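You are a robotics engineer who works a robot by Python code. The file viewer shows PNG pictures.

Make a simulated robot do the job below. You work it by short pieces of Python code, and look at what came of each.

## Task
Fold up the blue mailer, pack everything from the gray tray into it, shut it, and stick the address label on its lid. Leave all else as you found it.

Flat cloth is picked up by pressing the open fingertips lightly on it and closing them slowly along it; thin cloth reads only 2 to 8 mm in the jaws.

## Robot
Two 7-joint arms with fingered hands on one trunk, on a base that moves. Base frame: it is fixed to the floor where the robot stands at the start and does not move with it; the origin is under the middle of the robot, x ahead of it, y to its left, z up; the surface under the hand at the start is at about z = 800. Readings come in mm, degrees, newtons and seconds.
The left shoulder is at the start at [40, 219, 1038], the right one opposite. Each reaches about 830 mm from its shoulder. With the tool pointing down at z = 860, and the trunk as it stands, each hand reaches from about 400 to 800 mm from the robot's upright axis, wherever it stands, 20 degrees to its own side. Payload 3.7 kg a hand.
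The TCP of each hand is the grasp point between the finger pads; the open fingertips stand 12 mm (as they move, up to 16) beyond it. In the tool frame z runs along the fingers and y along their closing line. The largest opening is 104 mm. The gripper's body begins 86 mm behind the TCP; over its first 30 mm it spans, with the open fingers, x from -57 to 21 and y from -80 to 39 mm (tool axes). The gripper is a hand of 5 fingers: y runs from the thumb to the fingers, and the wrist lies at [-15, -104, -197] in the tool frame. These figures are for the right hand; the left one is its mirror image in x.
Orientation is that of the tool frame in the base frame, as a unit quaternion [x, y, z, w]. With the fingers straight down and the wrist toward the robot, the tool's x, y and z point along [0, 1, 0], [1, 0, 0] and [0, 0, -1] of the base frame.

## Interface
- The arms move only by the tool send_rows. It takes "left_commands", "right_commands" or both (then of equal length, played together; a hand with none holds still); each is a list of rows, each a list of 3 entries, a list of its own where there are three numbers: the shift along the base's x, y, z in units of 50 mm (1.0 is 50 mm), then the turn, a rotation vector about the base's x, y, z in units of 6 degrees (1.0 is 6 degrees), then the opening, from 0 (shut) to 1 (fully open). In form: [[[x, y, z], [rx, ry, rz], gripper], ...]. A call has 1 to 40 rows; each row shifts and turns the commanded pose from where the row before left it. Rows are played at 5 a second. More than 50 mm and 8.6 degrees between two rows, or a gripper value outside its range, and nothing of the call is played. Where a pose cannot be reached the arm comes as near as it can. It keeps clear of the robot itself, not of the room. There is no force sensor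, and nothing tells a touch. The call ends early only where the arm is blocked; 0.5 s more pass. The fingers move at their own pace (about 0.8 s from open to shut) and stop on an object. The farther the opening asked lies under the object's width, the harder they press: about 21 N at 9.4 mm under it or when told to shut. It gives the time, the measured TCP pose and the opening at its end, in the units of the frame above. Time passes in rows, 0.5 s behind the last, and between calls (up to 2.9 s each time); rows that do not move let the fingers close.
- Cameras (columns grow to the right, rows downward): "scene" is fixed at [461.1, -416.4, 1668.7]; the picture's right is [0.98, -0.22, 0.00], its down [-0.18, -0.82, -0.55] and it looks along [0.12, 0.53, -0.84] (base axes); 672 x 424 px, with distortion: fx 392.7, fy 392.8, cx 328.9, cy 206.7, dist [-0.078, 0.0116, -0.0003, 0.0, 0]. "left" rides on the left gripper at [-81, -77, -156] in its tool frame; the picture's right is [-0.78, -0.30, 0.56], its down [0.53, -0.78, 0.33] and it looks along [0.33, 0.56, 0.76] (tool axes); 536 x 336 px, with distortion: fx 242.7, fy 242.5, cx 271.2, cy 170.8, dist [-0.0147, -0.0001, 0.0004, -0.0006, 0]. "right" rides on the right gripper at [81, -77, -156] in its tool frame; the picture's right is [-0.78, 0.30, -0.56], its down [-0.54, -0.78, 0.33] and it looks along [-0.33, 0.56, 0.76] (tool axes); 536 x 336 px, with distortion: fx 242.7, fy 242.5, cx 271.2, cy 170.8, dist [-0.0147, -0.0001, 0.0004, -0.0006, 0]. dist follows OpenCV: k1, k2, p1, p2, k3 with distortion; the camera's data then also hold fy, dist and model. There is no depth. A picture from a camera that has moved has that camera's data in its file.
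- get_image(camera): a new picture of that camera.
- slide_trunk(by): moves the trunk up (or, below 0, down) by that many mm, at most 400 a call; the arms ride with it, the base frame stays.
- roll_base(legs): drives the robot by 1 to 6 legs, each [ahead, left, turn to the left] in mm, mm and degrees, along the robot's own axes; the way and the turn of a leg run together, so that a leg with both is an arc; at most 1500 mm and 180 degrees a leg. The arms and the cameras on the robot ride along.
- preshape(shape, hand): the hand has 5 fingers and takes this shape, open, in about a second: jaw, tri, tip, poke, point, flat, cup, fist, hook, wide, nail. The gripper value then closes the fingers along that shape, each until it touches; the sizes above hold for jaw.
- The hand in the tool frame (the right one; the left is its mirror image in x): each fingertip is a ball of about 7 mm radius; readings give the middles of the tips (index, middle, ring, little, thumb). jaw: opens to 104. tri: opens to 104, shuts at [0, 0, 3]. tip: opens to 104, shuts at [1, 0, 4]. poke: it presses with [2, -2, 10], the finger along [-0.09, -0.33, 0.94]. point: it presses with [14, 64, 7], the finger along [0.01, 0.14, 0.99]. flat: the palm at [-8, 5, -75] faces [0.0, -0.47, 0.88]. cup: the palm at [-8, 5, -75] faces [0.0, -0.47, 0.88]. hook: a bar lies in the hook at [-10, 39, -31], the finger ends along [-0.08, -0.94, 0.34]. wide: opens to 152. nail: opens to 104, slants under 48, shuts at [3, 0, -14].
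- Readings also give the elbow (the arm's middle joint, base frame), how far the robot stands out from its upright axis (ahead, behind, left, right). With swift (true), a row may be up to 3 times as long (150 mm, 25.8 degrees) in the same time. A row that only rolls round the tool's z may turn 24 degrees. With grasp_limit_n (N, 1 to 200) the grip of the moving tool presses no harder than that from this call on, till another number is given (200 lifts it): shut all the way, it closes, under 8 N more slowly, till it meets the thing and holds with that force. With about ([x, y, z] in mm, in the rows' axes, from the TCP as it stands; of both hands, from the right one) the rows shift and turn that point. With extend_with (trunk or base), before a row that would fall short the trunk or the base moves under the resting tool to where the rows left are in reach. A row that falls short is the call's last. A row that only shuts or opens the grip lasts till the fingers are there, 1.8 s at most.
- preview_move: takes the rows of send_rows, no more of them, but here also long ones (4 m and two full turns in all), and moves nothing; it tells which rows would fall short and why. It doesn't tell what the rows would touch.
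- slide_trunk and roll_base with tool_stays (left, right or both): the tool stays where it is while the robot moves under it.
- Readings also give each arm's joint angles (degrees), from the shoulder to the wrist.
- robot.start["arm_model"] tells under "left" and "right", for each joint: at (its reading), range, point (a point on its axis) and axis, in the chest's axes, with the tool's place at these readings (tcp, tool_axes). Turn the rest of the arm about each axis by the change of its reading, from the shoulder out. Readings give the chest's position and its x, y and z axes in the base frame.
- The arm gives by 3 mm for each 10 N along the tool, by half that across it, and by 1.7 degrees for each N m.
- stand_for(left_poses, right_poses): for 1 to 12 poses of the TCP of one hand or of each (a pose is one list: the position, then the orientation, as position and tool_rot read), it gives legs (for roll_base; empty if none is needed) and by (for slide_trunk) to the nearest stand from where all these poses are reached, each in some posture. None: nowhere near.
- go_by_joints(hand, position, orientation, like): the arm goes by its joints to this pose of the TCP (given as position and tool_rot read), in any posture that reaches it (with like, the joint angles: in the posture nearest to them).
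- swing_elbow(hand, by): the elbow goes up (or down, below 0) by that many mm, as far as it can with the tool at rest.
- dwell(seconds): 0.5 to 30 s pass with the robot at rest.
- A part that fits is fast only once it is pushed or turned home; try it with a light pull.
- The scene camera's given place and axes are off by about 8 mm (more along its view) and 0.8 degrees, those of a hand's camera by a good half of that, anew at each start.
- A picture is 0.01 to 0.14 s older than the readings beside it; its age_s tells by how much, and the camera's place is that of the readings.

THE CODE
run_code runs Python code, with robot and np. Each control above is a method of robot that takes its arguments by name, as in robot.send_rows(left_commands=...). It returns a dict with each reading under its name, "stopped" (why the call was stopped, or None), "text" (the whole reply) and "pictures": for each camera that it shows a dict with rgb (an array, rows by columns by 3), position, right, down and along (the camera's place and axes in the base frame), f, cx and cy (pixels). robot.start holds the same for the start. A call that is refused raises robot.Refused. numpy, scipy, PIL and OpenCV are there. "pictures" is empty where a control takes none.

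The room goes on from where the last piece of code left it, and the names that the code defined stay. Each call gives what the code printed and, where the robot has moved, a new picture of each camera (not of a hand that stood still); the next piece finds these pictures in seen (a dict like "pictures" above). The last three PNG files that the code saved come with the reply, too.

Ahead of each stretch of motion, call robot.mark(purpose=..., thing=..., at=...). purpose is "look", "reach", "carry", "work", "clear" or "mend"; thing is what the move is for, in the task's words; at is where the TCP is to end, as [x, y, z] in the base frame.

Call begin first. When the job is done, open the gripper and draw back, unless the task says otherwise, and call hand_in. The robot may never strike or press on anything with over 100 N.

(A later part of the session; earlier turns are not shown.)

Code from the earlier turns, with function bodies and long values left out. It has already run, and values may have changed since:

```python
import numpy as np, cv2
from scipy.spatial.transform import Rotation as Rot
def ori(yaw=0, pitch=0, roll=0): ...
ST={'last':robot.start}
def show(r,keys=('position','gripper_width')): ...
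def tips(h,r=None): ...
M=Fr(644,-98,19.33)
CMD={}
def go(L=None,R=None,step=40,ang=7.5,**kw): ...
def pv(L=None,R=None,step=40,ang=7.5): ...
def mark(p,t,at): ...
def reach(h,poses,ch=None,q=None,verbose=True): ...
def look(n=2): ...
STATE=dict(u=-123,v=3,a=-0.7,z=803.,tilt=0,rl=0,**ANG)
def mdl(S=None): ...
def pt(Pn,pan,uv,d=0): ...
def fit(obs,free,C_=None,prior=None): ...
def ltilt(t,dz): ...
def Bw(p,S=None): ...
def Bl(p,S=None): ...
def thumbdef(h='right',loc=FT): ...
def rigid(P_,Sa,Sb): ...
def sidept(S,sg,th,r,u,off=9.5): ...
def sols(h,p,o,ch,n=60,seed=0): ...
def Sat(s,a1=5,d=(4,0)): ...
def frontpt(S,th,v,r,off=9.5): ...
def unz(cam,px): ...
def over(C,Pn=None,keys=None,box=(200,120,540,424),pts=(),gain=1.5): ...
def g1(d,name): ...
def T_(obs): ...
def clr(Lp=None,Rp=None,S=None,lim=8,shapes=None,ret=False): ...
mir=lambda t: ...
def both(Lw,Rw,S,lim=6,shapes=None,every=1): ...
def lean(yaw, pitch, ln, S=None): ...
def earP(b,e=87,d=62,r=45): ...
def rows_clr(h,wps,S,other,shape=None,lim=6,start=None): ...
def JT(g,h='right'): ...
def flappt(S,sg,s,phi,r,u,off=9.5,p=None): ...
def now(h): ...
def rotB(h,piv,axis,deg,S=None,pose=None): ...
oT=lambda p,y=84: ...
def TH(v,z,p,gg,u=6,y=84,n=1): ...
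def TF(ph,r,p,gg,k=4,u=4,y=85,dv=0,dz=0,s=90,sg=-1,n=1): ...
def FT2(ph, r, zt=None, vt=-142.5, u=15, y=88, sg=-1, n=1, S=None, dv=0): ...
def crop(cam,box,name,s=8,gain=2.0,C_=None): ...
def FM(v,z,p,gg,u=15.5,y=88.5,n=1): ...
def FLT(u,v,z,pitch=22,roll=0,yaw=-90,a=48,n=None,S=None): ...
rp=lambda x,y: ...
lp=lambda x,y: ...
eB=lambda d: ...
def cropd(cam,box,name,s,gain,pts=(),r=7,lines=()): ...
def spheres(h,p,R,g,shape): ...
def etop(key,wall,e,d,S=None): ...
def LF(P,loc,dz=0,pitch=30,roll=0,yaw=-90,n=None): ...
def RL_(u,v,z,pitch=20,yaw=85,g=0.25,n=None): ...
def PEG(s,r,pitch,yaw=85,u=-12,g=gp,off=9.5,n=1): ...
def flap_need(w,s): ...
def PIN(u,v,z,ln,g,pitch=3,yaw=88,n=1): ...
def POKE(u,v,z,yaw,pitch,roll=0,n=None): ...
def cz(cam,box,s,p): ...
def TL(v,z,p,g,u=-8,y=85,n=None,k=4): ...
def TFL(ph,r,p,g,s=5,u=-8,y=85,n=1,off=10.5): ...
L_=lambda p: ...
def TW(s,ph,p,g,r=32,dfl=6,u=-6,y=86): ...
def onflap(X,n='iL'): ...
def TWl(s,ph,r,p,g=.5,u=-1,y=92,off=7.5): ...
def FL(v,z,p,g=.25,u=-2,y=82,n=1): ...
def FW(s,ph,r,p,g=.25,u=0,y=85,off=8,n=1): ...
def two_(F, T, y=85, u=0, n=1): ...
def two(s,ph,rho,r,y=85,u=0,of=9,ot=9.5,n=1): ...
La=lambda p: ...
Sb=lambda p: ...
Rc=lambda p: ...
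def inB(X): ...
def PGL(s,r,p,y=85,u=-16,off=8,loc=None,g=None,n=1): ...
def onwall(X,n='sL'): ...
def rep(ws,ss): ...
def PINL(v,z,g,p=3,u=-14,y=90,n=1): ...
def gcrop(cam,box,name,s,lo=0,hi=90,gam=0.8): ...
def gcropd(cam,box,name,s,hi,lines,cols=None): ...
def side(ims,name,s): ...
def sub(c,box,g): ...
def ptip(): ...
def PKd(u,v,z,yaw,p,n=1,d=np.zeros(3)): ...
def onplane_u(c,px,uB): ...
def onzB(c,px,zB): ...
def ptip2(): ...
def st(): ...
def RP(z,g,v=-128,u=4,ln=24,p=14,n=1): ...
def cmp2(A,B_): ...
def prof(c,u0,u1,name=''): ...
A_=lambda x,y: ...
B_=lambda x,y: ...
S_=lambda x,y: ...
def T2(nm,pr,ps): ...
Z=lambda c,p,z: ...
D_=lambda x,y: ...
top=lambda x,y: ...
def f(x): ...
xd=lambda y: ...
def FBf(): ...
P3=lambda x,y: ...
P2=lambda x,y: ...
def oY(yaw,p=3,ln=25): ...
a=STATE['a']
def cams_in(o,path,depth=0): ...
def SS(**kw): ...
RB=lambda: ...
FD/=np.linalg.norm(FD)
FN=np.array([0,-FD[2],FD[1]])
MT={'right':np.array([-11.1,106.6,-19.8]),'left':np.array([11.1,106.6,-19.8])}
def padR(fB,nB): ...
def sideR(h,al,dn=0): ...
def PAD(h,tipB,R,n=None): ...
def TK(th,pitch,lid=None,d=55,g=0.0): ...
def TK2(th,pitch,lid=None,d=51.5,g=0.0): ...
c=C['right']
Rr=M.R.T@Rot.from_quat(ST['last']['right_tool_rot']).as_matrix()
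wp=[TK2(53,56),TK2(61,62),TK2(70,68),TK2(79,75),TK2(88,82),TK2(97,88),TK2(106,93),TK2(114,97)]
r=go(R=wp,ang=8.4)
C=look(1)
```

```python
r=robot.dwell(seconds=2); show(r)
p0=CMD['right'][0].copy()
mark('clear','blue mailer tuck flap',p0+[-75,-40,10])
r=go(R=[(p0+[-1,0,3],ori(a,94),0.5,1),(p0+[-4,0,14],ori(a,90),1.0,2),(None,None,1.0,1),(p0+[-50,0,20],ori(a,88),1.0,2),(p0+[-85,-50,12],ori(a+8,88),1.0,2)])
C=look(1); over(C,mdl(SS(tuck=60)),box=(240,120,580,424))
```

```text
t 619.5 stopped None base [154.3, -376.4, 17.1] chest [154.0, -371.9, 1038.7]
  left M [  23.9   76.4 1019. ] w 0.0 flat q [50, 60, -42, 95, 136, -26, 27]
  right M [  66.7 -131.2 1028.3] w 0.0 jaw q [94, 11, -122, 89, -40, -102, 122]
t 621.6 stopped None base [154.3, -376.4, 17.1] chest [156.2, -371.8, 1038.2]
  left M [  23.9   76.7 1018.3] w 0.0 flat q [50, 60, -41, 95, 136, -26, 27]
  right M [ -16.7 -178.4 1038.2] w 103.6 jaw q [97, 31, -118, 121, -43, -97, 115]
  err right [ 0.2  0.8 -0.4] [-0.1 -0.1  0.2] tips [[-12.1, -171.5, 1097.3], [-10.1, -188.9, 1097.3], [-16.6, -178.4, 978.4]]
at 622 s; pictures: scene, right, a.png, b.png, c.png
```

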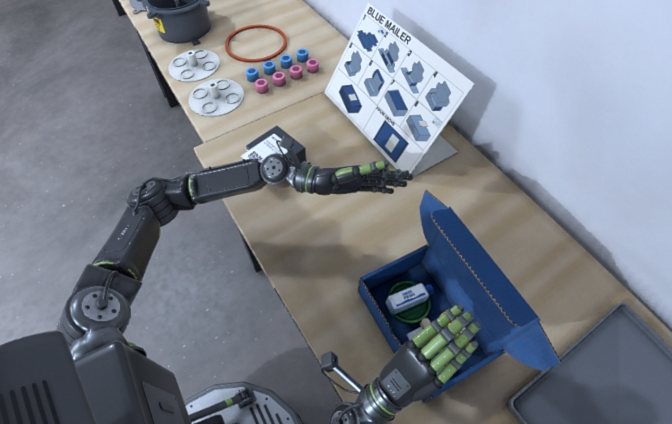

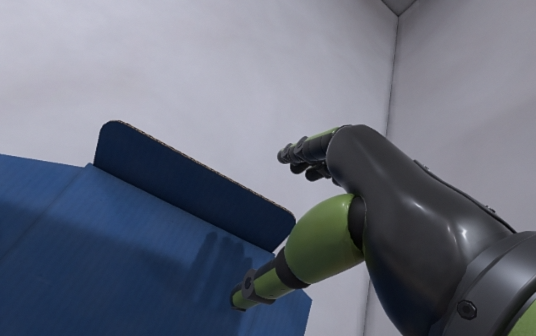

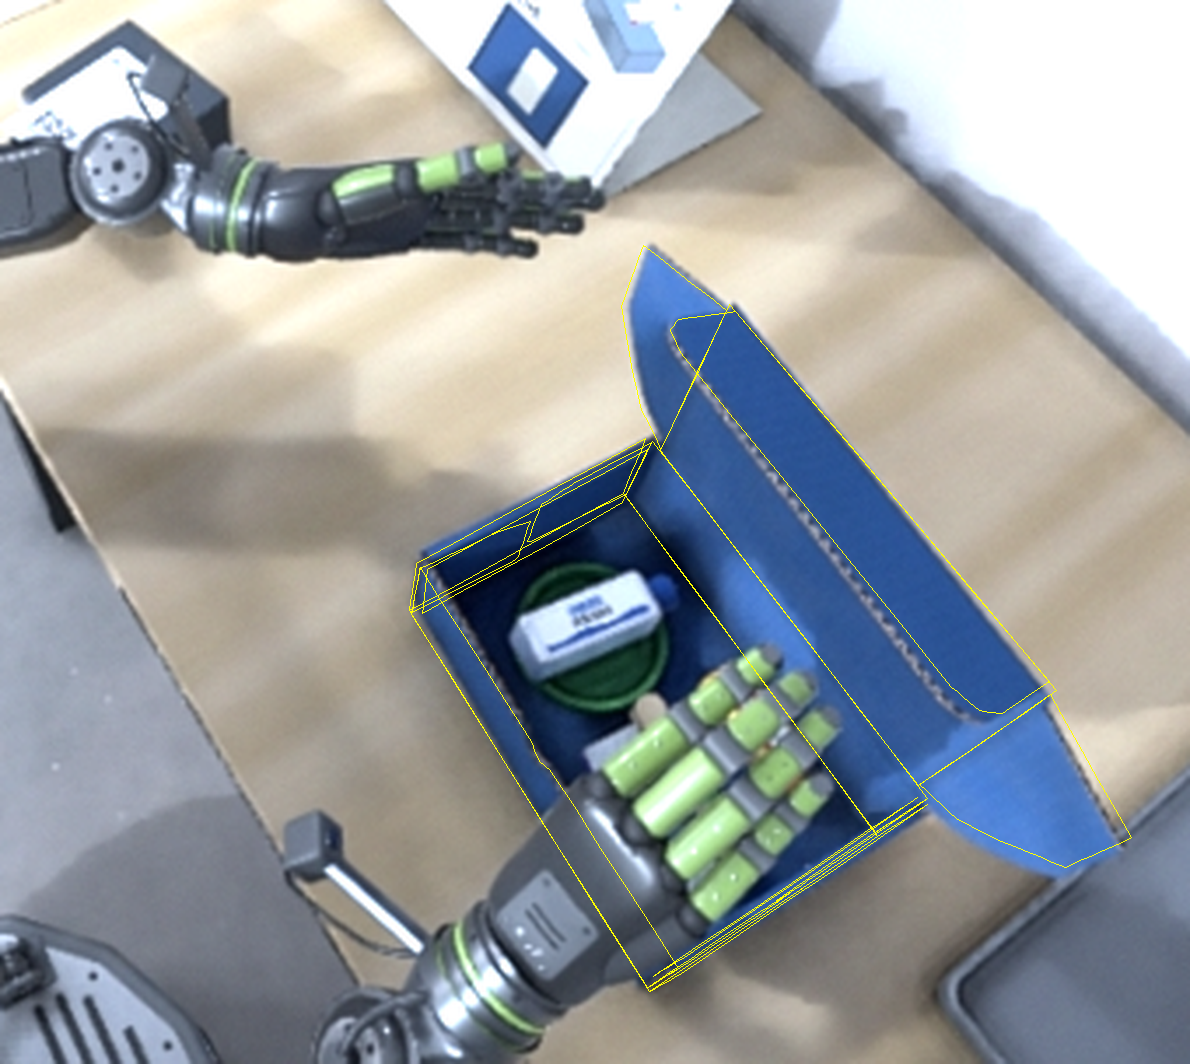

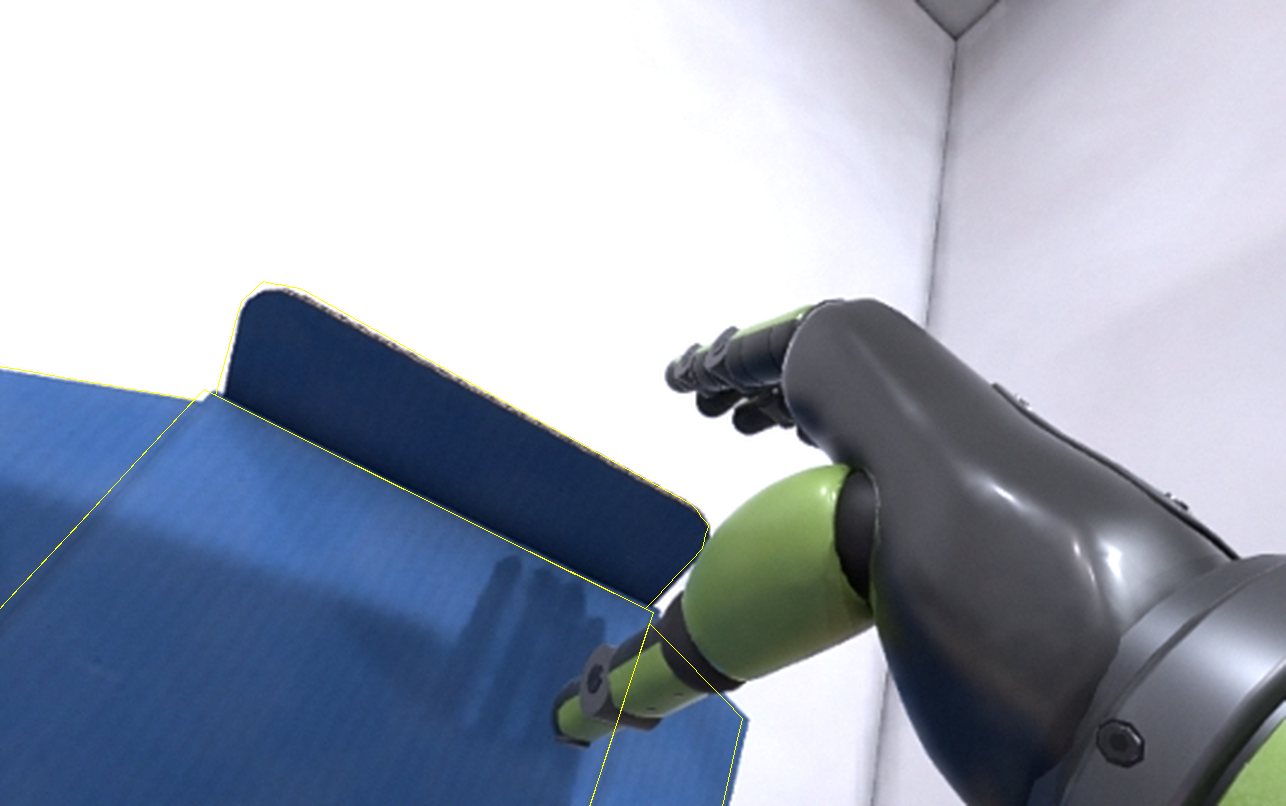

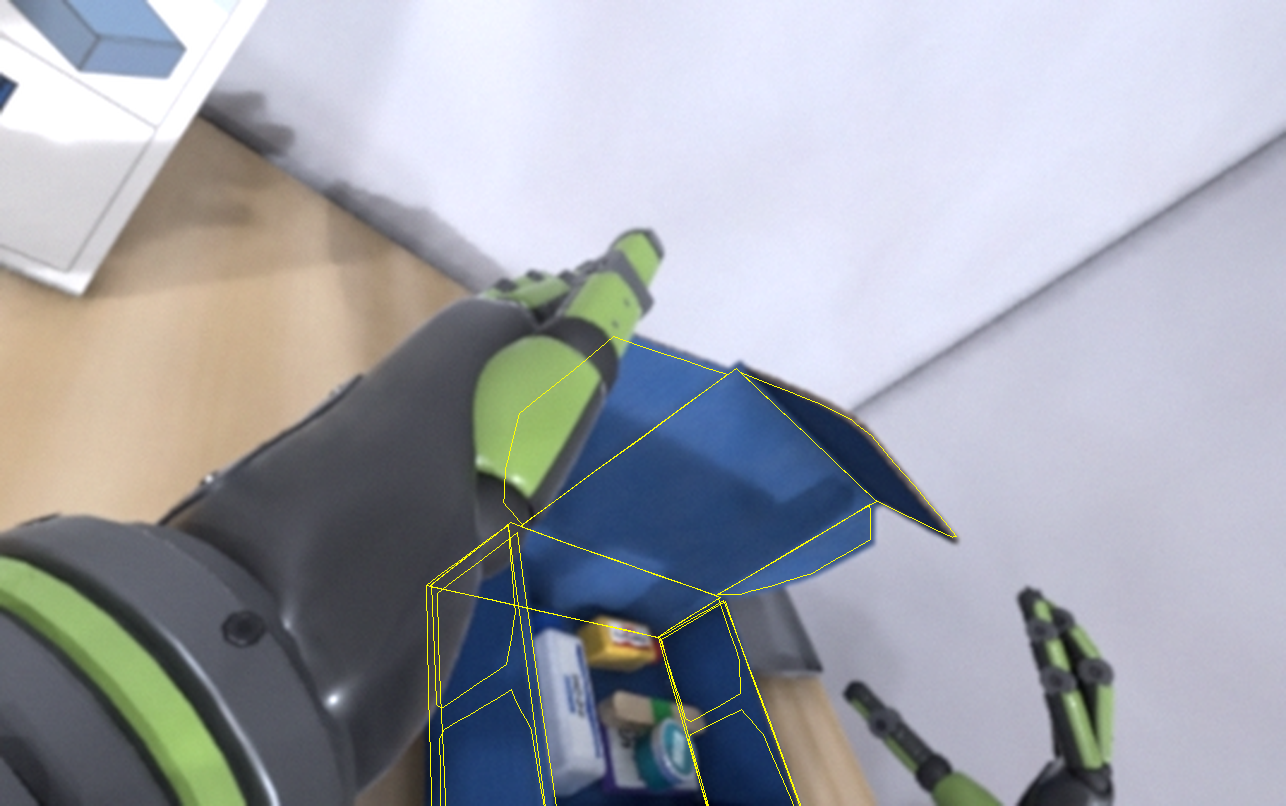

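```python
STATE['tuck']=61
fit([('scene','dL',(300,189.6),(649,243)),('scene','dR',(300,-189.6),(1122,846)),('scene','dR',(236,-189.6),(1058,877)),('scene','lid',(330,121),(736,304)),('scene','base',(-85.5,-131.5),(650,990)),('scene','sL',(-85.5,210),(421,555)),
     ('right','lid',(330,121),(208,395)),('right','dR',(300,-189.6),(747,720)),('right','lid',(330,-121),(657,612)),('left','lid',(330,121),(739,363)),('left','dR',(300,-189.6),(874,543)),('left','sL',(85.5,210),(509,519)),('left','tuck',(403,-96),(957,540))],['u','v','a','lid','tuck'])
a=STATE['a']
mark('reach','blue mailer side flap',Bw([95,-232,205]))
r=robot.preshape(shape='flat',hand='right'); show(r); CMD['right'][2]=1.0
Rs=PAD('right',[100,-215,205],sideR('right',35)); Ls=PAD('left',[100,215,205],sideR('left',35))
Rmid=PAD('right',[20,-205,235],padR([0.9,0.25,0.3],[-0.1,0.75,-0.6]))
rows_clr('right',[Rmid,Rs],STATE,CMD['left'],shape='flat',lim=25)
pv(L=[Ls],R=[Rmid,Rs],step=48,ang=8.2)
```

```text
{'u': 29.4, 'v': -126.6, 'a': -4.2, 'lid': 2.3, 'tuck': 60.4} res [0.6 1.1 1.3 0.3 2.  0.2 0.7 0.8 0.4 1.8 0.5 0.1 0. ]
t 622.5 stopped None base [154.3, -376.4, 17.1] chest [156.2, -372.3, 1038.2]
  left M [  23.5   76.2 1018.9] w 0.0 flat q [50, 60, -41, 95, 136, -26, 27]
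  right M [ -17.1 -178.7 1038.1] w 0.0 flat q [97, 31, -118, 121, -43, -97, 115]
0 
1 
2 
3 
4 
5 
6 
7 
8 
9 
10 
11 
12 
13 r:dR middle21
14 r:dR middle20,ring24
15 r:dR middle19,ring21
14 every row is in reach
left fingertips at the last pose, as now bent (base frame): [[740.0, 21.0, 1030.0], [753.0, 26.0, 1008.0], [744.0, 27.0, 986.0], [719.0, 30.0, 964.0], [698.0, 34.0, 1059.0]]
right fingertips at the last pose, as now bent (base frame): [[855.0, -394.0, 1030.0], [861.0, -386.0, 1008.0], [852.0, -391.0, 987.0], [835.0, -407.0, 965.0], [817.0, -423.0, 1066.0]]
at 623 s; pictures: scene, right
```

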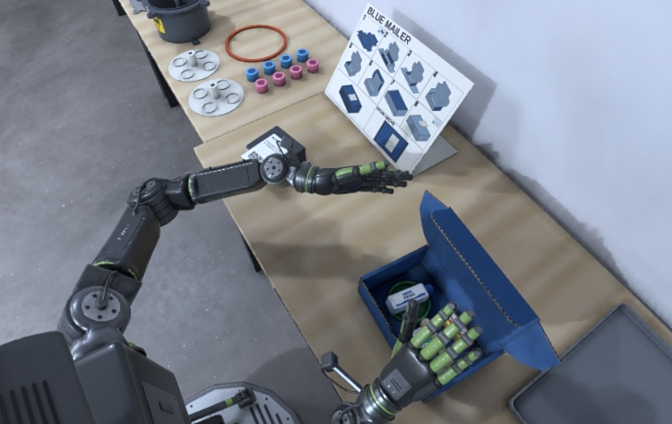

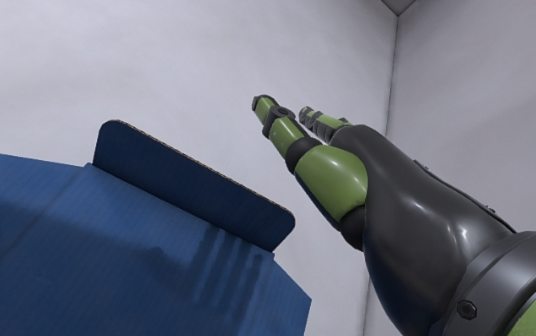

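```python
ALP=35; LL=26.; SC=122.
def DF(h,lid,th,al=None,L=None,s=None,out=0,n=None,dz=0):
    al=ALP if al is None else al; L=LL if L is None else L; s=SC if s is None else s
    sg=1 if h=='left' else -1; nm='dL' if sg>0 else 'dR'
    Pn=mdl(SS(lid=lid,dL=th,dR=th)); R=sideR(h,al); f=R@FD; nn=R@FN
    if th<=90-al: T=pt(Pn,nm,(163+s,sg*189.6),-1.5)+L*f-7.3*nn
    else: T=pt(Pn,nm,(163+s,sg*(189.6-L)),-8.8)
    T=T+RB()@np.array([0,sg*out,dz]); p=T-R@MT[h]
    return (p,R,1.0) if n is None else (p,R,1.0,n)
for lid,th in ((2.3,0),(12,6),(12,30),(10,55),(10,56),(8,95),(57,95)):
    q=DF('right',lid,th); print(lid,th,Bl(q[0]+q[1]@MT['right']).round(1))
Rs=DF('right',2.3,0,out=12); Ls=DF('left',2.3,0,out=12)
Rpre=PAD('right',[85,-222,205],sideR('right',33))
rows_clr('right',[Rmid,Rpre,Rs],STATE,CMD['left'],shape='flat',lim=15)
pv(L=[Ls],R=[Rmid,Rpre,Rs],step=48,ang=8.2)
```

```text
2.3 0 [ 116.3 -180.7  197.9]
12 6 [  88.6 -180.4  195.3]
12 30 [  61.6 -172.2  190.8]
10 55 [  43.5 -152.6  189.6]
10 56 [  42.8 -152.1  192.9]
8 95 [  34.1 -126.1  193.2]
57 95 [ -35.6 -126.1  111.6]
0 
1 
2 
3 
4 
5 
6 
7 
8 
9 
10 
11 
12 
13 
14 
15 
16 r:dR middle12,ring13
17 r:dR index8,middle9,ring6,little10
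15 every row is in reach
left fingertips at the last pose, as now bent (base frame): [[762.0, 4.0, 1023.0], [775.0, 9.0, 1001.0], [765.0, 10.0, 979.0], [740.0, 13.0, 957.0], [720.0, 17.0, 1052.0]]
right fingertips at the last pose, as now bent (base frame): [[865.0, -368.0, 1022.0], [871.0, -360.0, 1000.0], [862.0, -365.0, 979.0], [844.0, -381.0, 957.0], [827.0, -397.0, 1059.0]]
at 623 s; pictures: scene
```

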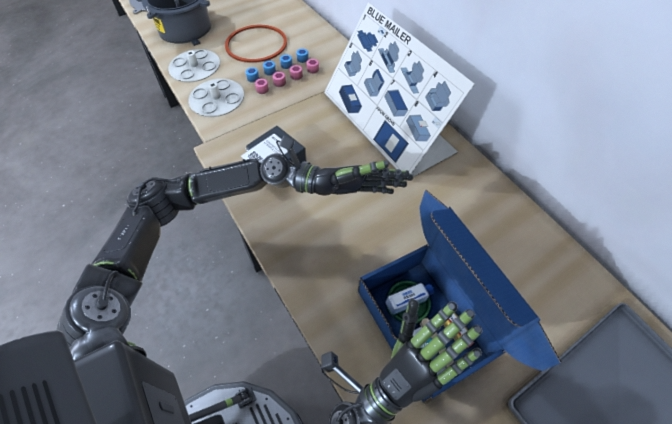

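```python
r=go(L=[(Ls[0],Ls[1],1.0,15)],R=[Rmid,Rpre,Rs],step=48,ang=8.2)
def ptips():
    for h in ('left','right'): print(h,'B',Bl(M.l(tips(h)))[:4].round(1).tolist(),'n-defl',(np.array(ST['last'][h+'_fingertips'])[:4]@FN).round(1))
ptips()
C=look(1); over(C,box=(240,120,580,424))
```

```text
t 626.7 stopped None base [154.3, -376.4, 17.1] chest [155.5, -373.0, 1035.8]
  left M [  54.7   35.8 1010.4] w 0.0 flat q [58, 52, -49, 89, 132, -25, 31]
  right M [  30.7 -292.6 1013.1] w 0.0 flat q [81, 62, -85, 95, 6, 13, 169]
  err left [ 1.5  1.  -1.1] [ 0.1 -0.4  0.1] tips [[146.7, 58.4, 1022.2], [160.0, 58.4, 1000.4], [110.1, 85.2, 1051.0]]
  err right [ 1.1 -2.9  1.6] [-0.  -0.1 -0.2] tips [[118.5, -330.1, 1024.7], [133.3, -330.7, 1002.2], [77.9, -348.4, 1053.7]]
left B [[103.6, 193.0, 219.7], [116.8, 194.0, 197.9], [108.1, 197.2, 175.6], [85.5, 206.6, 153.4]] n-defl [-75.6 -83.8 -81.3 -76. ]
right B [[103.7, -196.5, 222.2], [118.4, -196.1, 199.7], [108.2, -198.9, 177.5], [83.7, -206.5, 155.8]] n-defl [-77.  -85.1 -81.5 -73.8]
at 627 s; pictures: scene, right, left, a.png, b.png, c.png
```

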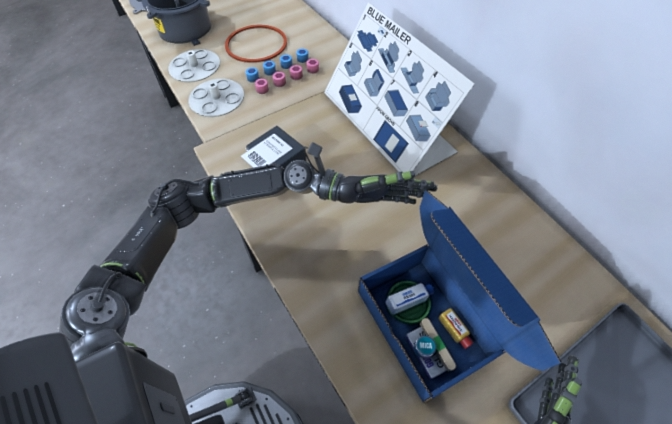

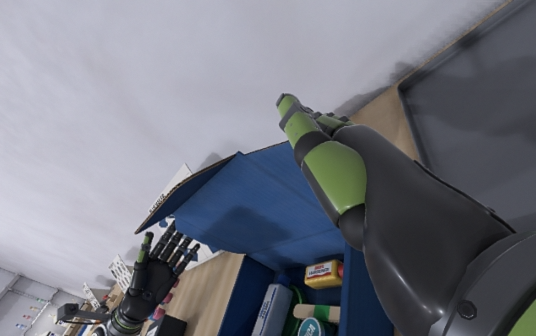

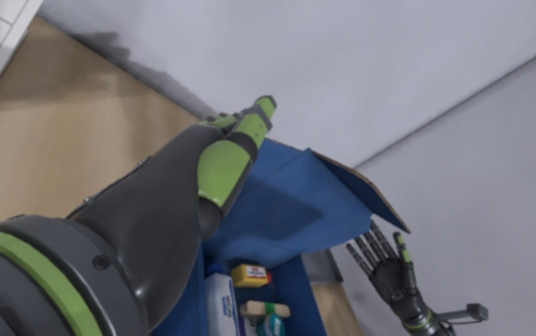

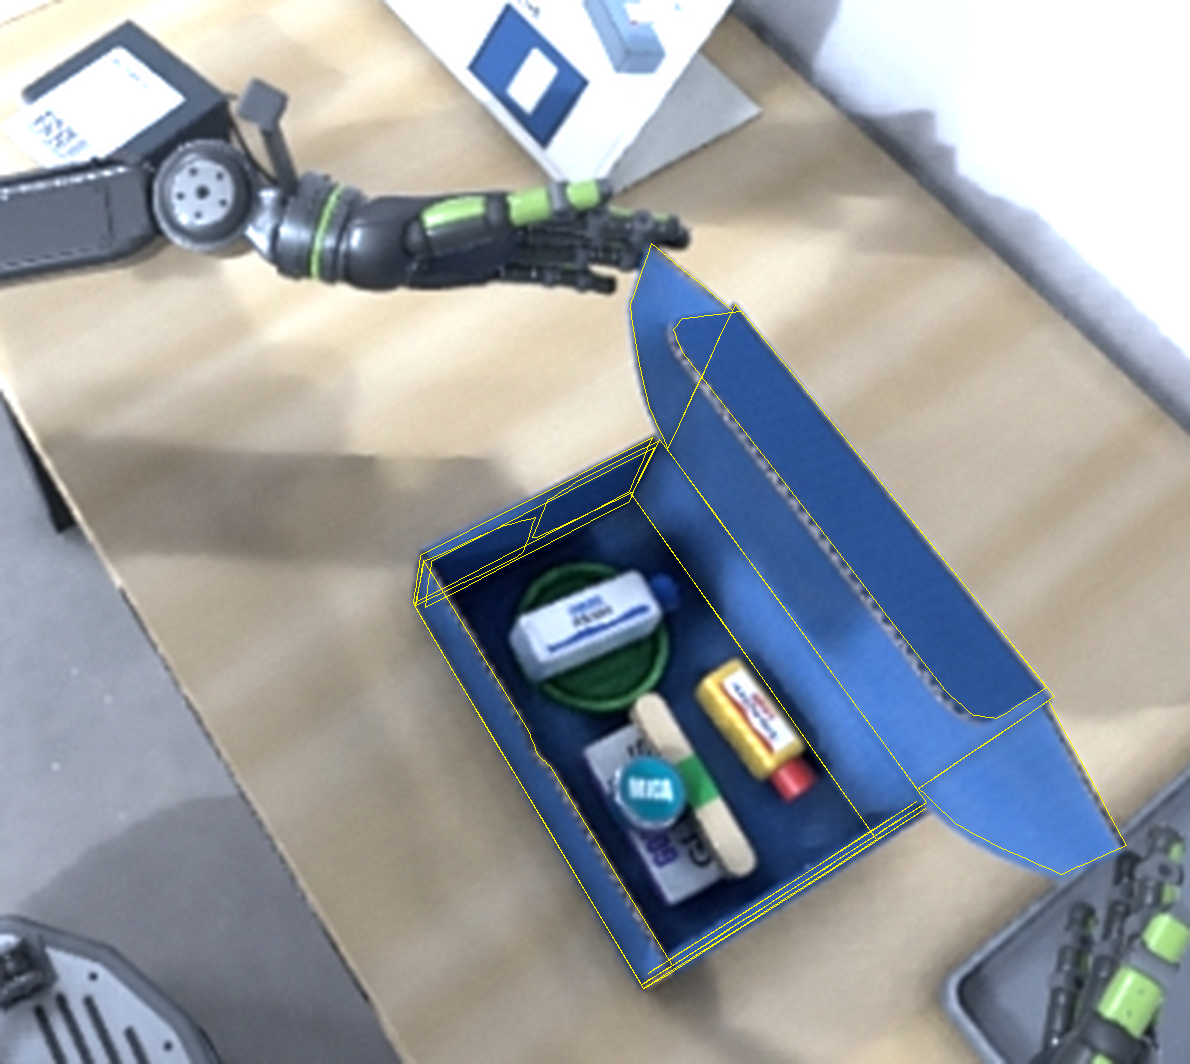

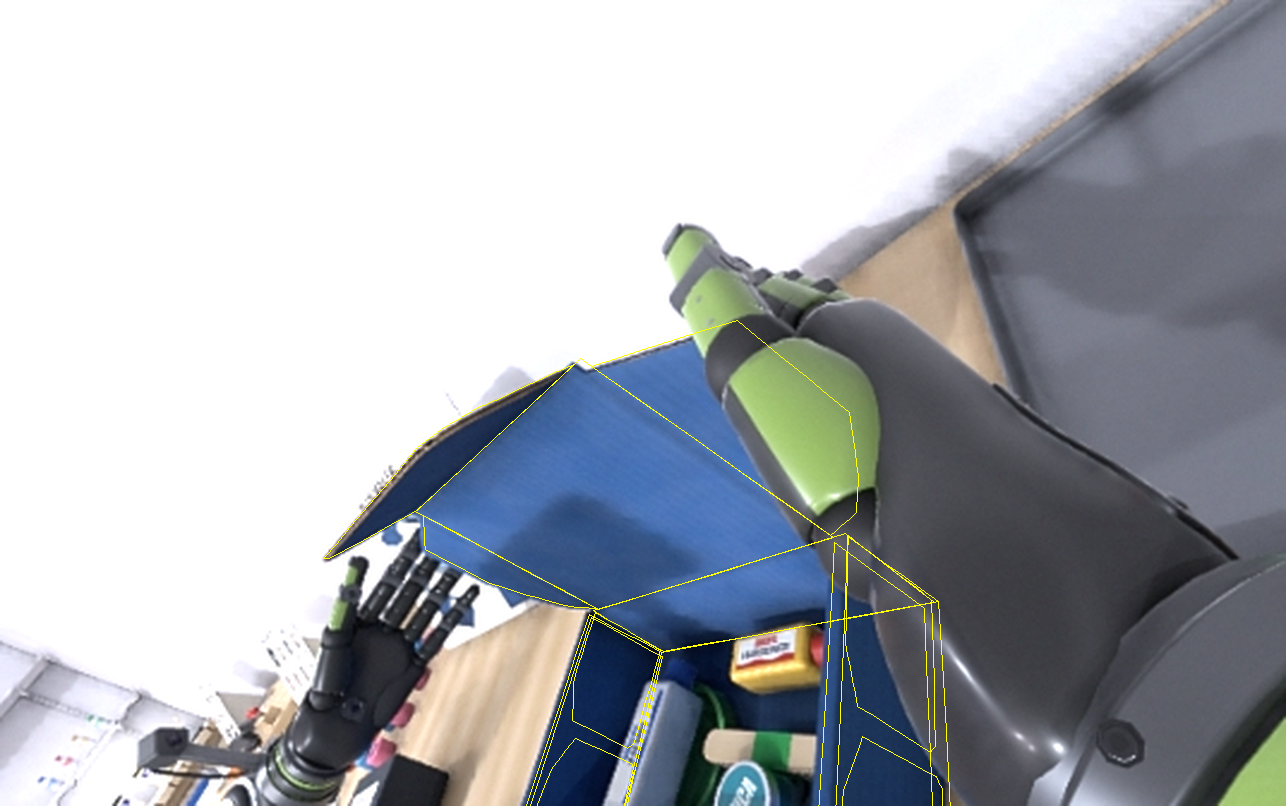

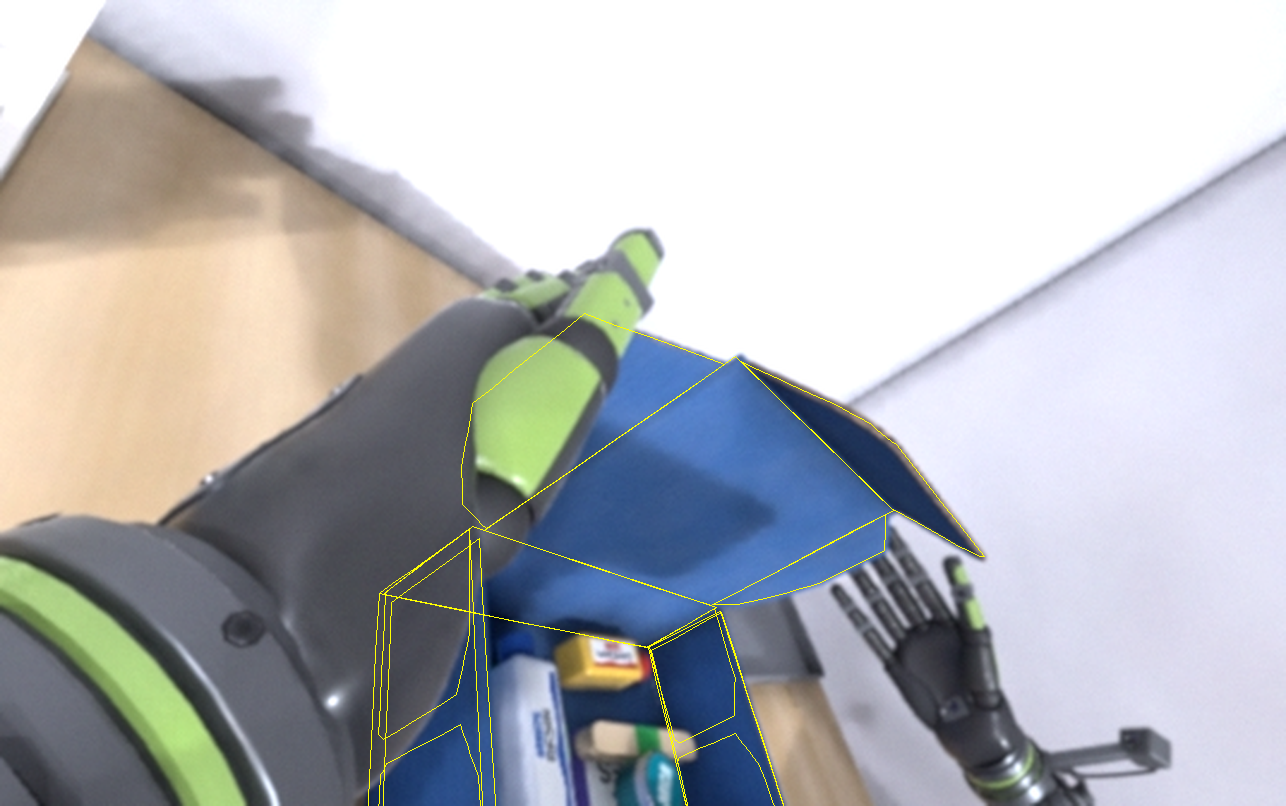

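```python
seq1=[(2.3,0),(7,3),(12,6),(13,15),(13,24),(12,33)]
seq2=[(11,44),(10,55),(9,68),(8,80),(8,92),(8,100)]
seq3=[(16,100),(24,100),(32,100),(40,100),(48,100),(57,100)]
mk=lambda h,seq,**k:[DF(h,l,t,n=1,**k) for l,t in seq]
pv(L=mk('left',seq1+seq2+seq3),R=mk('right',seq1+seq2+seq3))
for h in ('left','right'):
    o=reach(h,[(p[0],p[1]) for p in mk(h,[seq1[-1],seq2[-1],seq3[-1]])])
for (l,t) in (seq1[-1],seq2[2],seq2[-1],seq3[2],seq3[-1]):
    clr(DF('left',l,t),DF('right',l,t),SS(lid=l,dL=t,dR=t),12,{'left':'flat','right':'flat'})
```

```text
18 every row is in reach
left fingertips at the last pose, as now bent (base frame): [[633.0, -103.0, 936.0], [646.0, -98.0, 914.0], [636.0, -98.0, 892.0], [611.0, -94.0, 870.0], [591.0, -91.0, 965.0]]
right fingertips at the last pose, as now bent (base frame): [[698.0, -339.0, 936.0], [712.0, -335.0, 914.0], [704.0, -341.0, 892.0], [682.0, -355.0, 870.0], [666.0, -371.0, 965.0]]
left [-6, 17, 1004]  [45, 57, -40, 105, 113, -21, 49] ok 0 0 elb [-351, 371, 918] wr [-115, 211, 989]
left [-34, -29, 1007]  [50, 57, -48, 114, 82, -14, 81] ok 0 0 elb [-343, 370, 928] wr [-143, 165, 992]
left [-103, -24, 925]  [25, 61, -41, 124, 67, -5, 85] ok 0 0 elb [-410, 387, 896] wr [-213, 170, 910]
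right [-26, -263, 1004]  [77, 68, -83, 110, 36, 5, 138] ok 0 0 elb [-400, -611, 1008] wr [-162, -440, 989]
right [-47, -213, 1007]  [54, 61, -55, 118, 49, -11, 117] ok 0 0 elb [-390, -594, 946] wr [-184, -390, 992]
right [-117, -208, 925]  [17, 58, -32, 128, 40, -10, 108] ok 0 0 elb [-465, -584, 870] wr [-253, -385, 910]
LR 326 middle/middle | l:dL index0,middle-2,ring-6,little7 | r:dR index0,middle-2,ring-6,little7
LR 276 middle/middle | l:dL index0,middle-1,ring-3,little7 | r:dR index0,middle-1,ring-3,little7
LR 230 middle/middle | l:dL index4,middle-1,ring4 | r:dR index4,middle-1,ring4
LR 230 middle/middle | l:dL index2,middle-1,ring5 | r:dR index2,middle-1,ring5
LR 230 middle/middle | l:f little8 | l:dL index0,middle-1,ring6 | l:eFL ring11,little-3 | l:sL ring6,little-7 | l:iL ring5,little3 | r:f little8 | r:dR index0,middle-1,ring6 | r:eFR ring11,little-4 | r:sR ring6,little-6 | r:iR ring2,little3
at 627 s; pictures: scene
```

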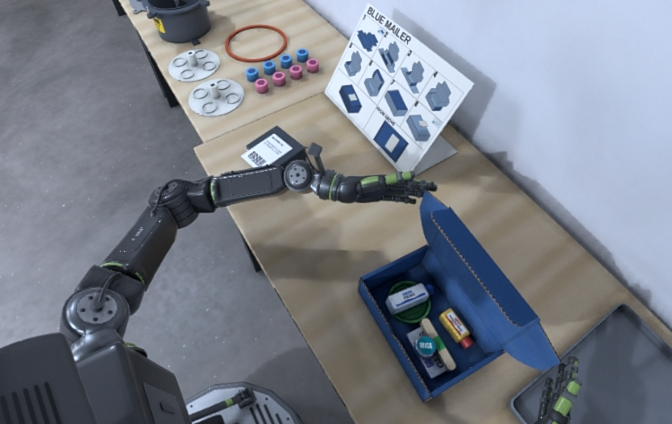

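```python
mark('work','blue mailer side flaps',DF('right',8,100)[0])
r=go(L=mk('left',seq1),R=mk('right',seq1))
ptips()
C=look(1); over(C,mdl(SS(lid=12,dL=33,dR=33)),box=(240,120,580,424))
```

```text
t 628.3 stopped None base [154.4, -376.4, 17.1] chest [154.5, -373.4, 1039.0]
  left M [  -3.1   21.1 1003.1] w 0.0 flat q [54, 61, -53, 105, 128, -15, 37]
  right M [ -23.4 -266.1 1003.5] w 0.0 flat q [71, 68, -76, 110, 19, 3, 153]
  err left [ 2.8  4.3 -0.8] [ 0.5 -0.4  0.6] tips [[93.0, 52.0, 1014.8], [103.4, 45.1, 993.7], [51.8, 70.7, 1044.1]]
  err right [ 2.9 -2.8 -0.4] [-0.5 -0.3 -1.2] tips [[67.6, -310.3, 1016.4], [76.9, -305.8, 993.1], [22.7, -322.4, 1044.7]]
left B [[50.5, 182.7, 212.3], [61.4, 176.6, 191.2], [52.2, 181.6, 168.6], [28.4, 188.8, 146.4]] n-defl [-84.2 -85.  -83.7 -76. ]
right B [[51.5, -180.5, 213.9], [60.4, -175.3, 190.6], [52.2, -180.5, 169.2], [26.9, -184.1, 148.2]] n-defl [-83.6 -84.  -83.5 -72.3]
at 628 s; pictures: scene, right, left, a.png, b.png, c.png
```

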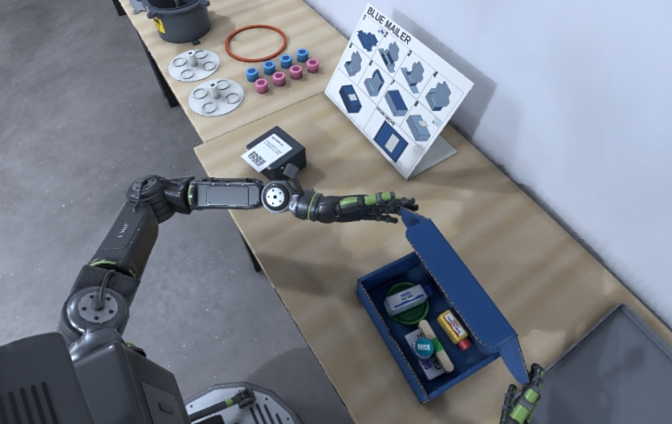

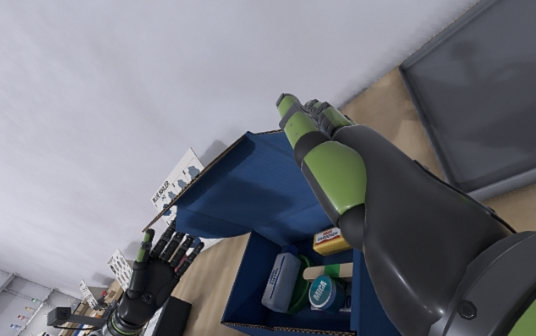

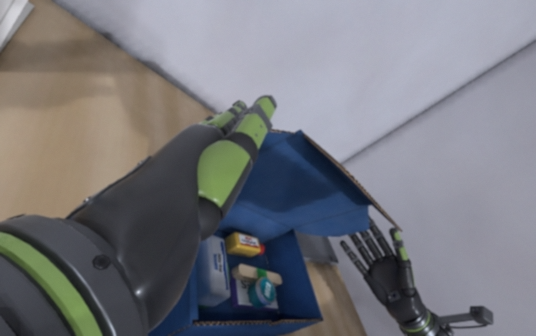

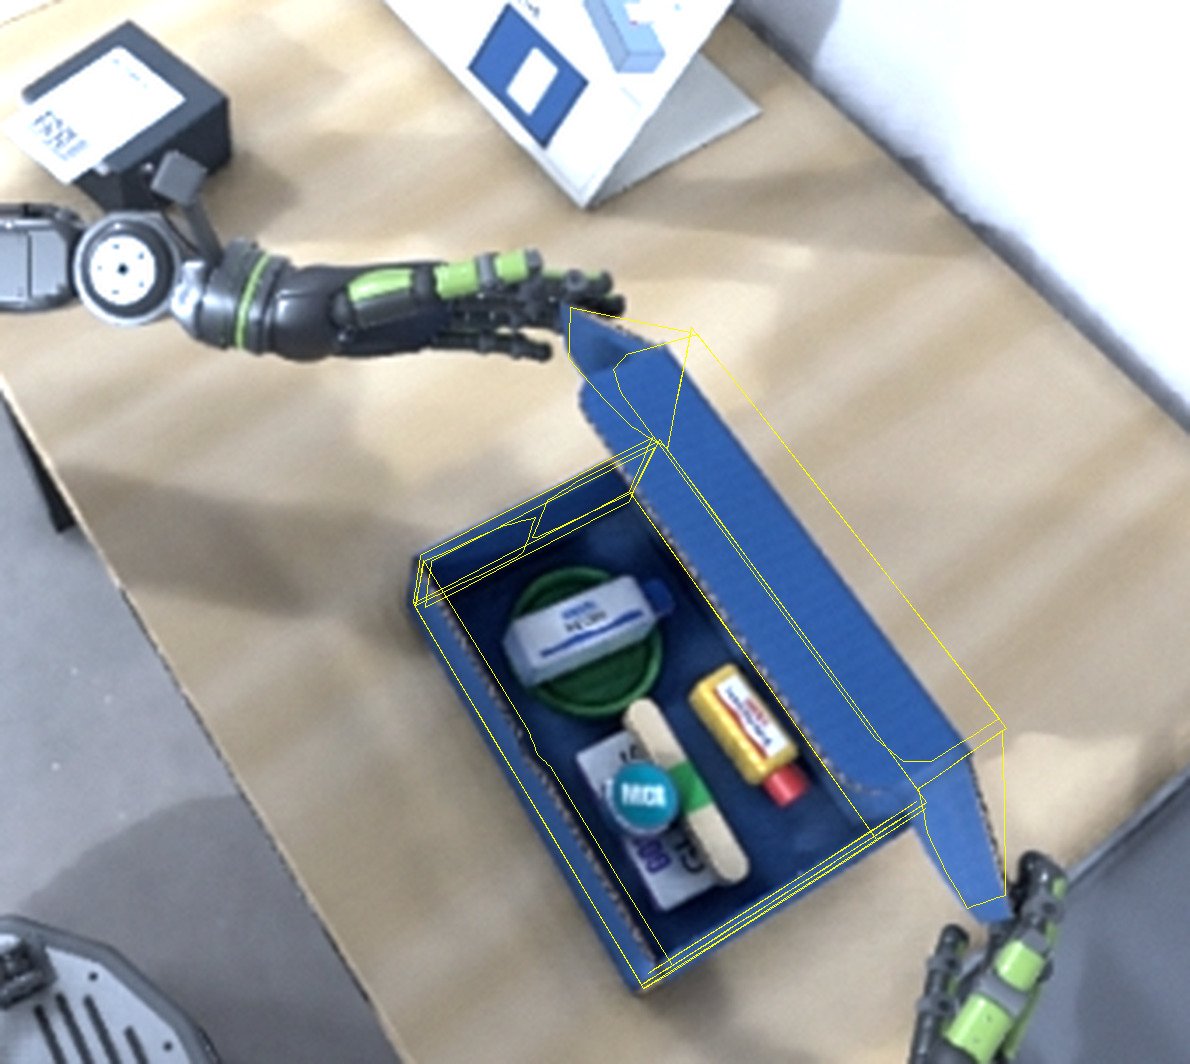

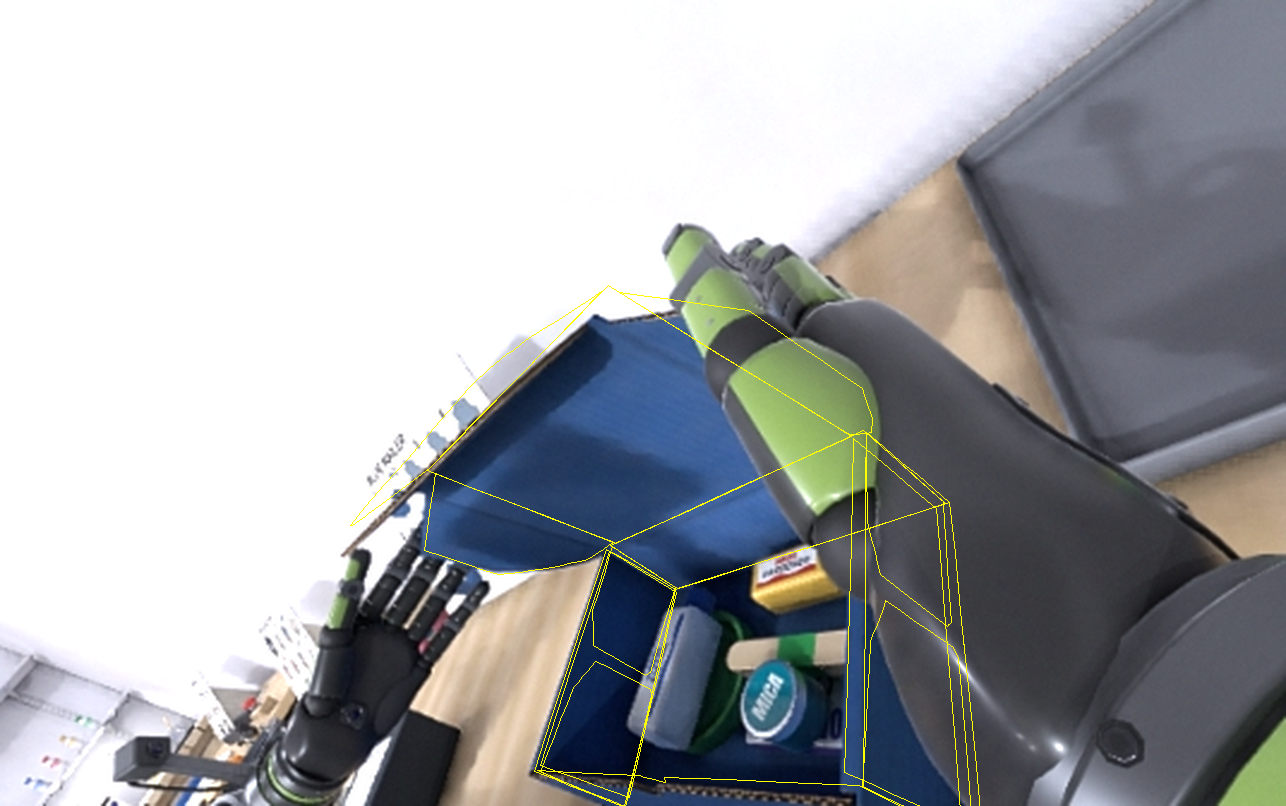

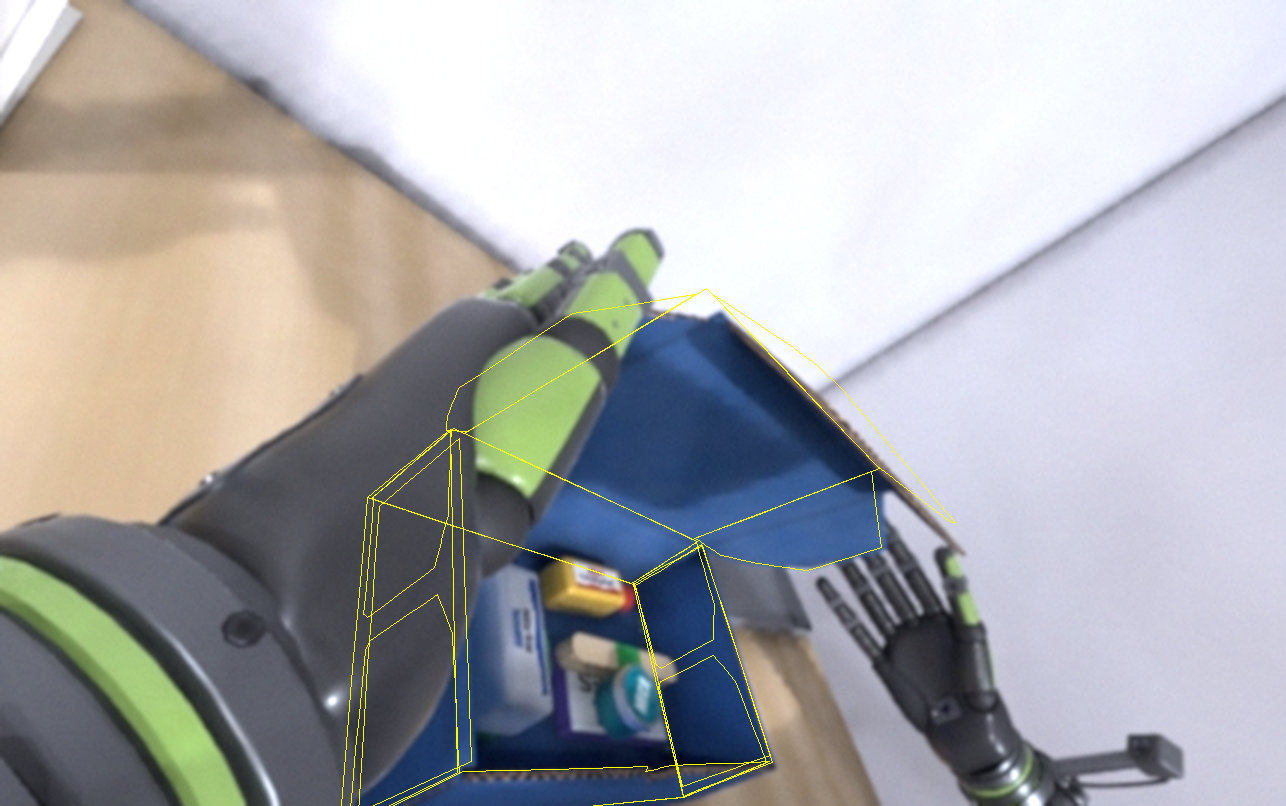

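```python
STATE.update(lid=18,dL=20,dR=20)
fit([('scene','dL',(300,189.6),(562,305)),('scene','dR',(300,-189.6),(1010,918)),('scene','dR',(236,-189.6),(978,921)),('scene','base',(-85.5,-131.5),(641,994)),('scene','sL',(-85.5,210),(413,561)),('scene','lid',(330,121),(664,349)),
     ('right','lid',(330,-121),(596,317)),('right','dL',(300,189.6),(424,552)),('right','sL',(-85.5,210),(536,774)),('left','lid',(330,121),(722,315)),('left','dR',(300,-189.6),(886,548)),('left','dR',(324,-121),(884,490)),('left','tuck',(403,-96),(964,552)),('left','base',(-85.5,-131.5),(686,801))],['u','v','a','lid','tuck','dL','dR'])
over(C,box=(240,120,580,424))
```

```text
{'u': 25.7, 'v': -128.0, 'a': -4.3, 'lid': 16.9, 'tuck': 57.0, 'dL': 20.2, 'dR': 21.5} res [0.7 0.7 0.5 0.5 1.2 1.  3.6 0.9 1.6 3.3 2.9 2.2 0.4 0.7]
at 628 s; pictures: a.png, b.png, c.png
```

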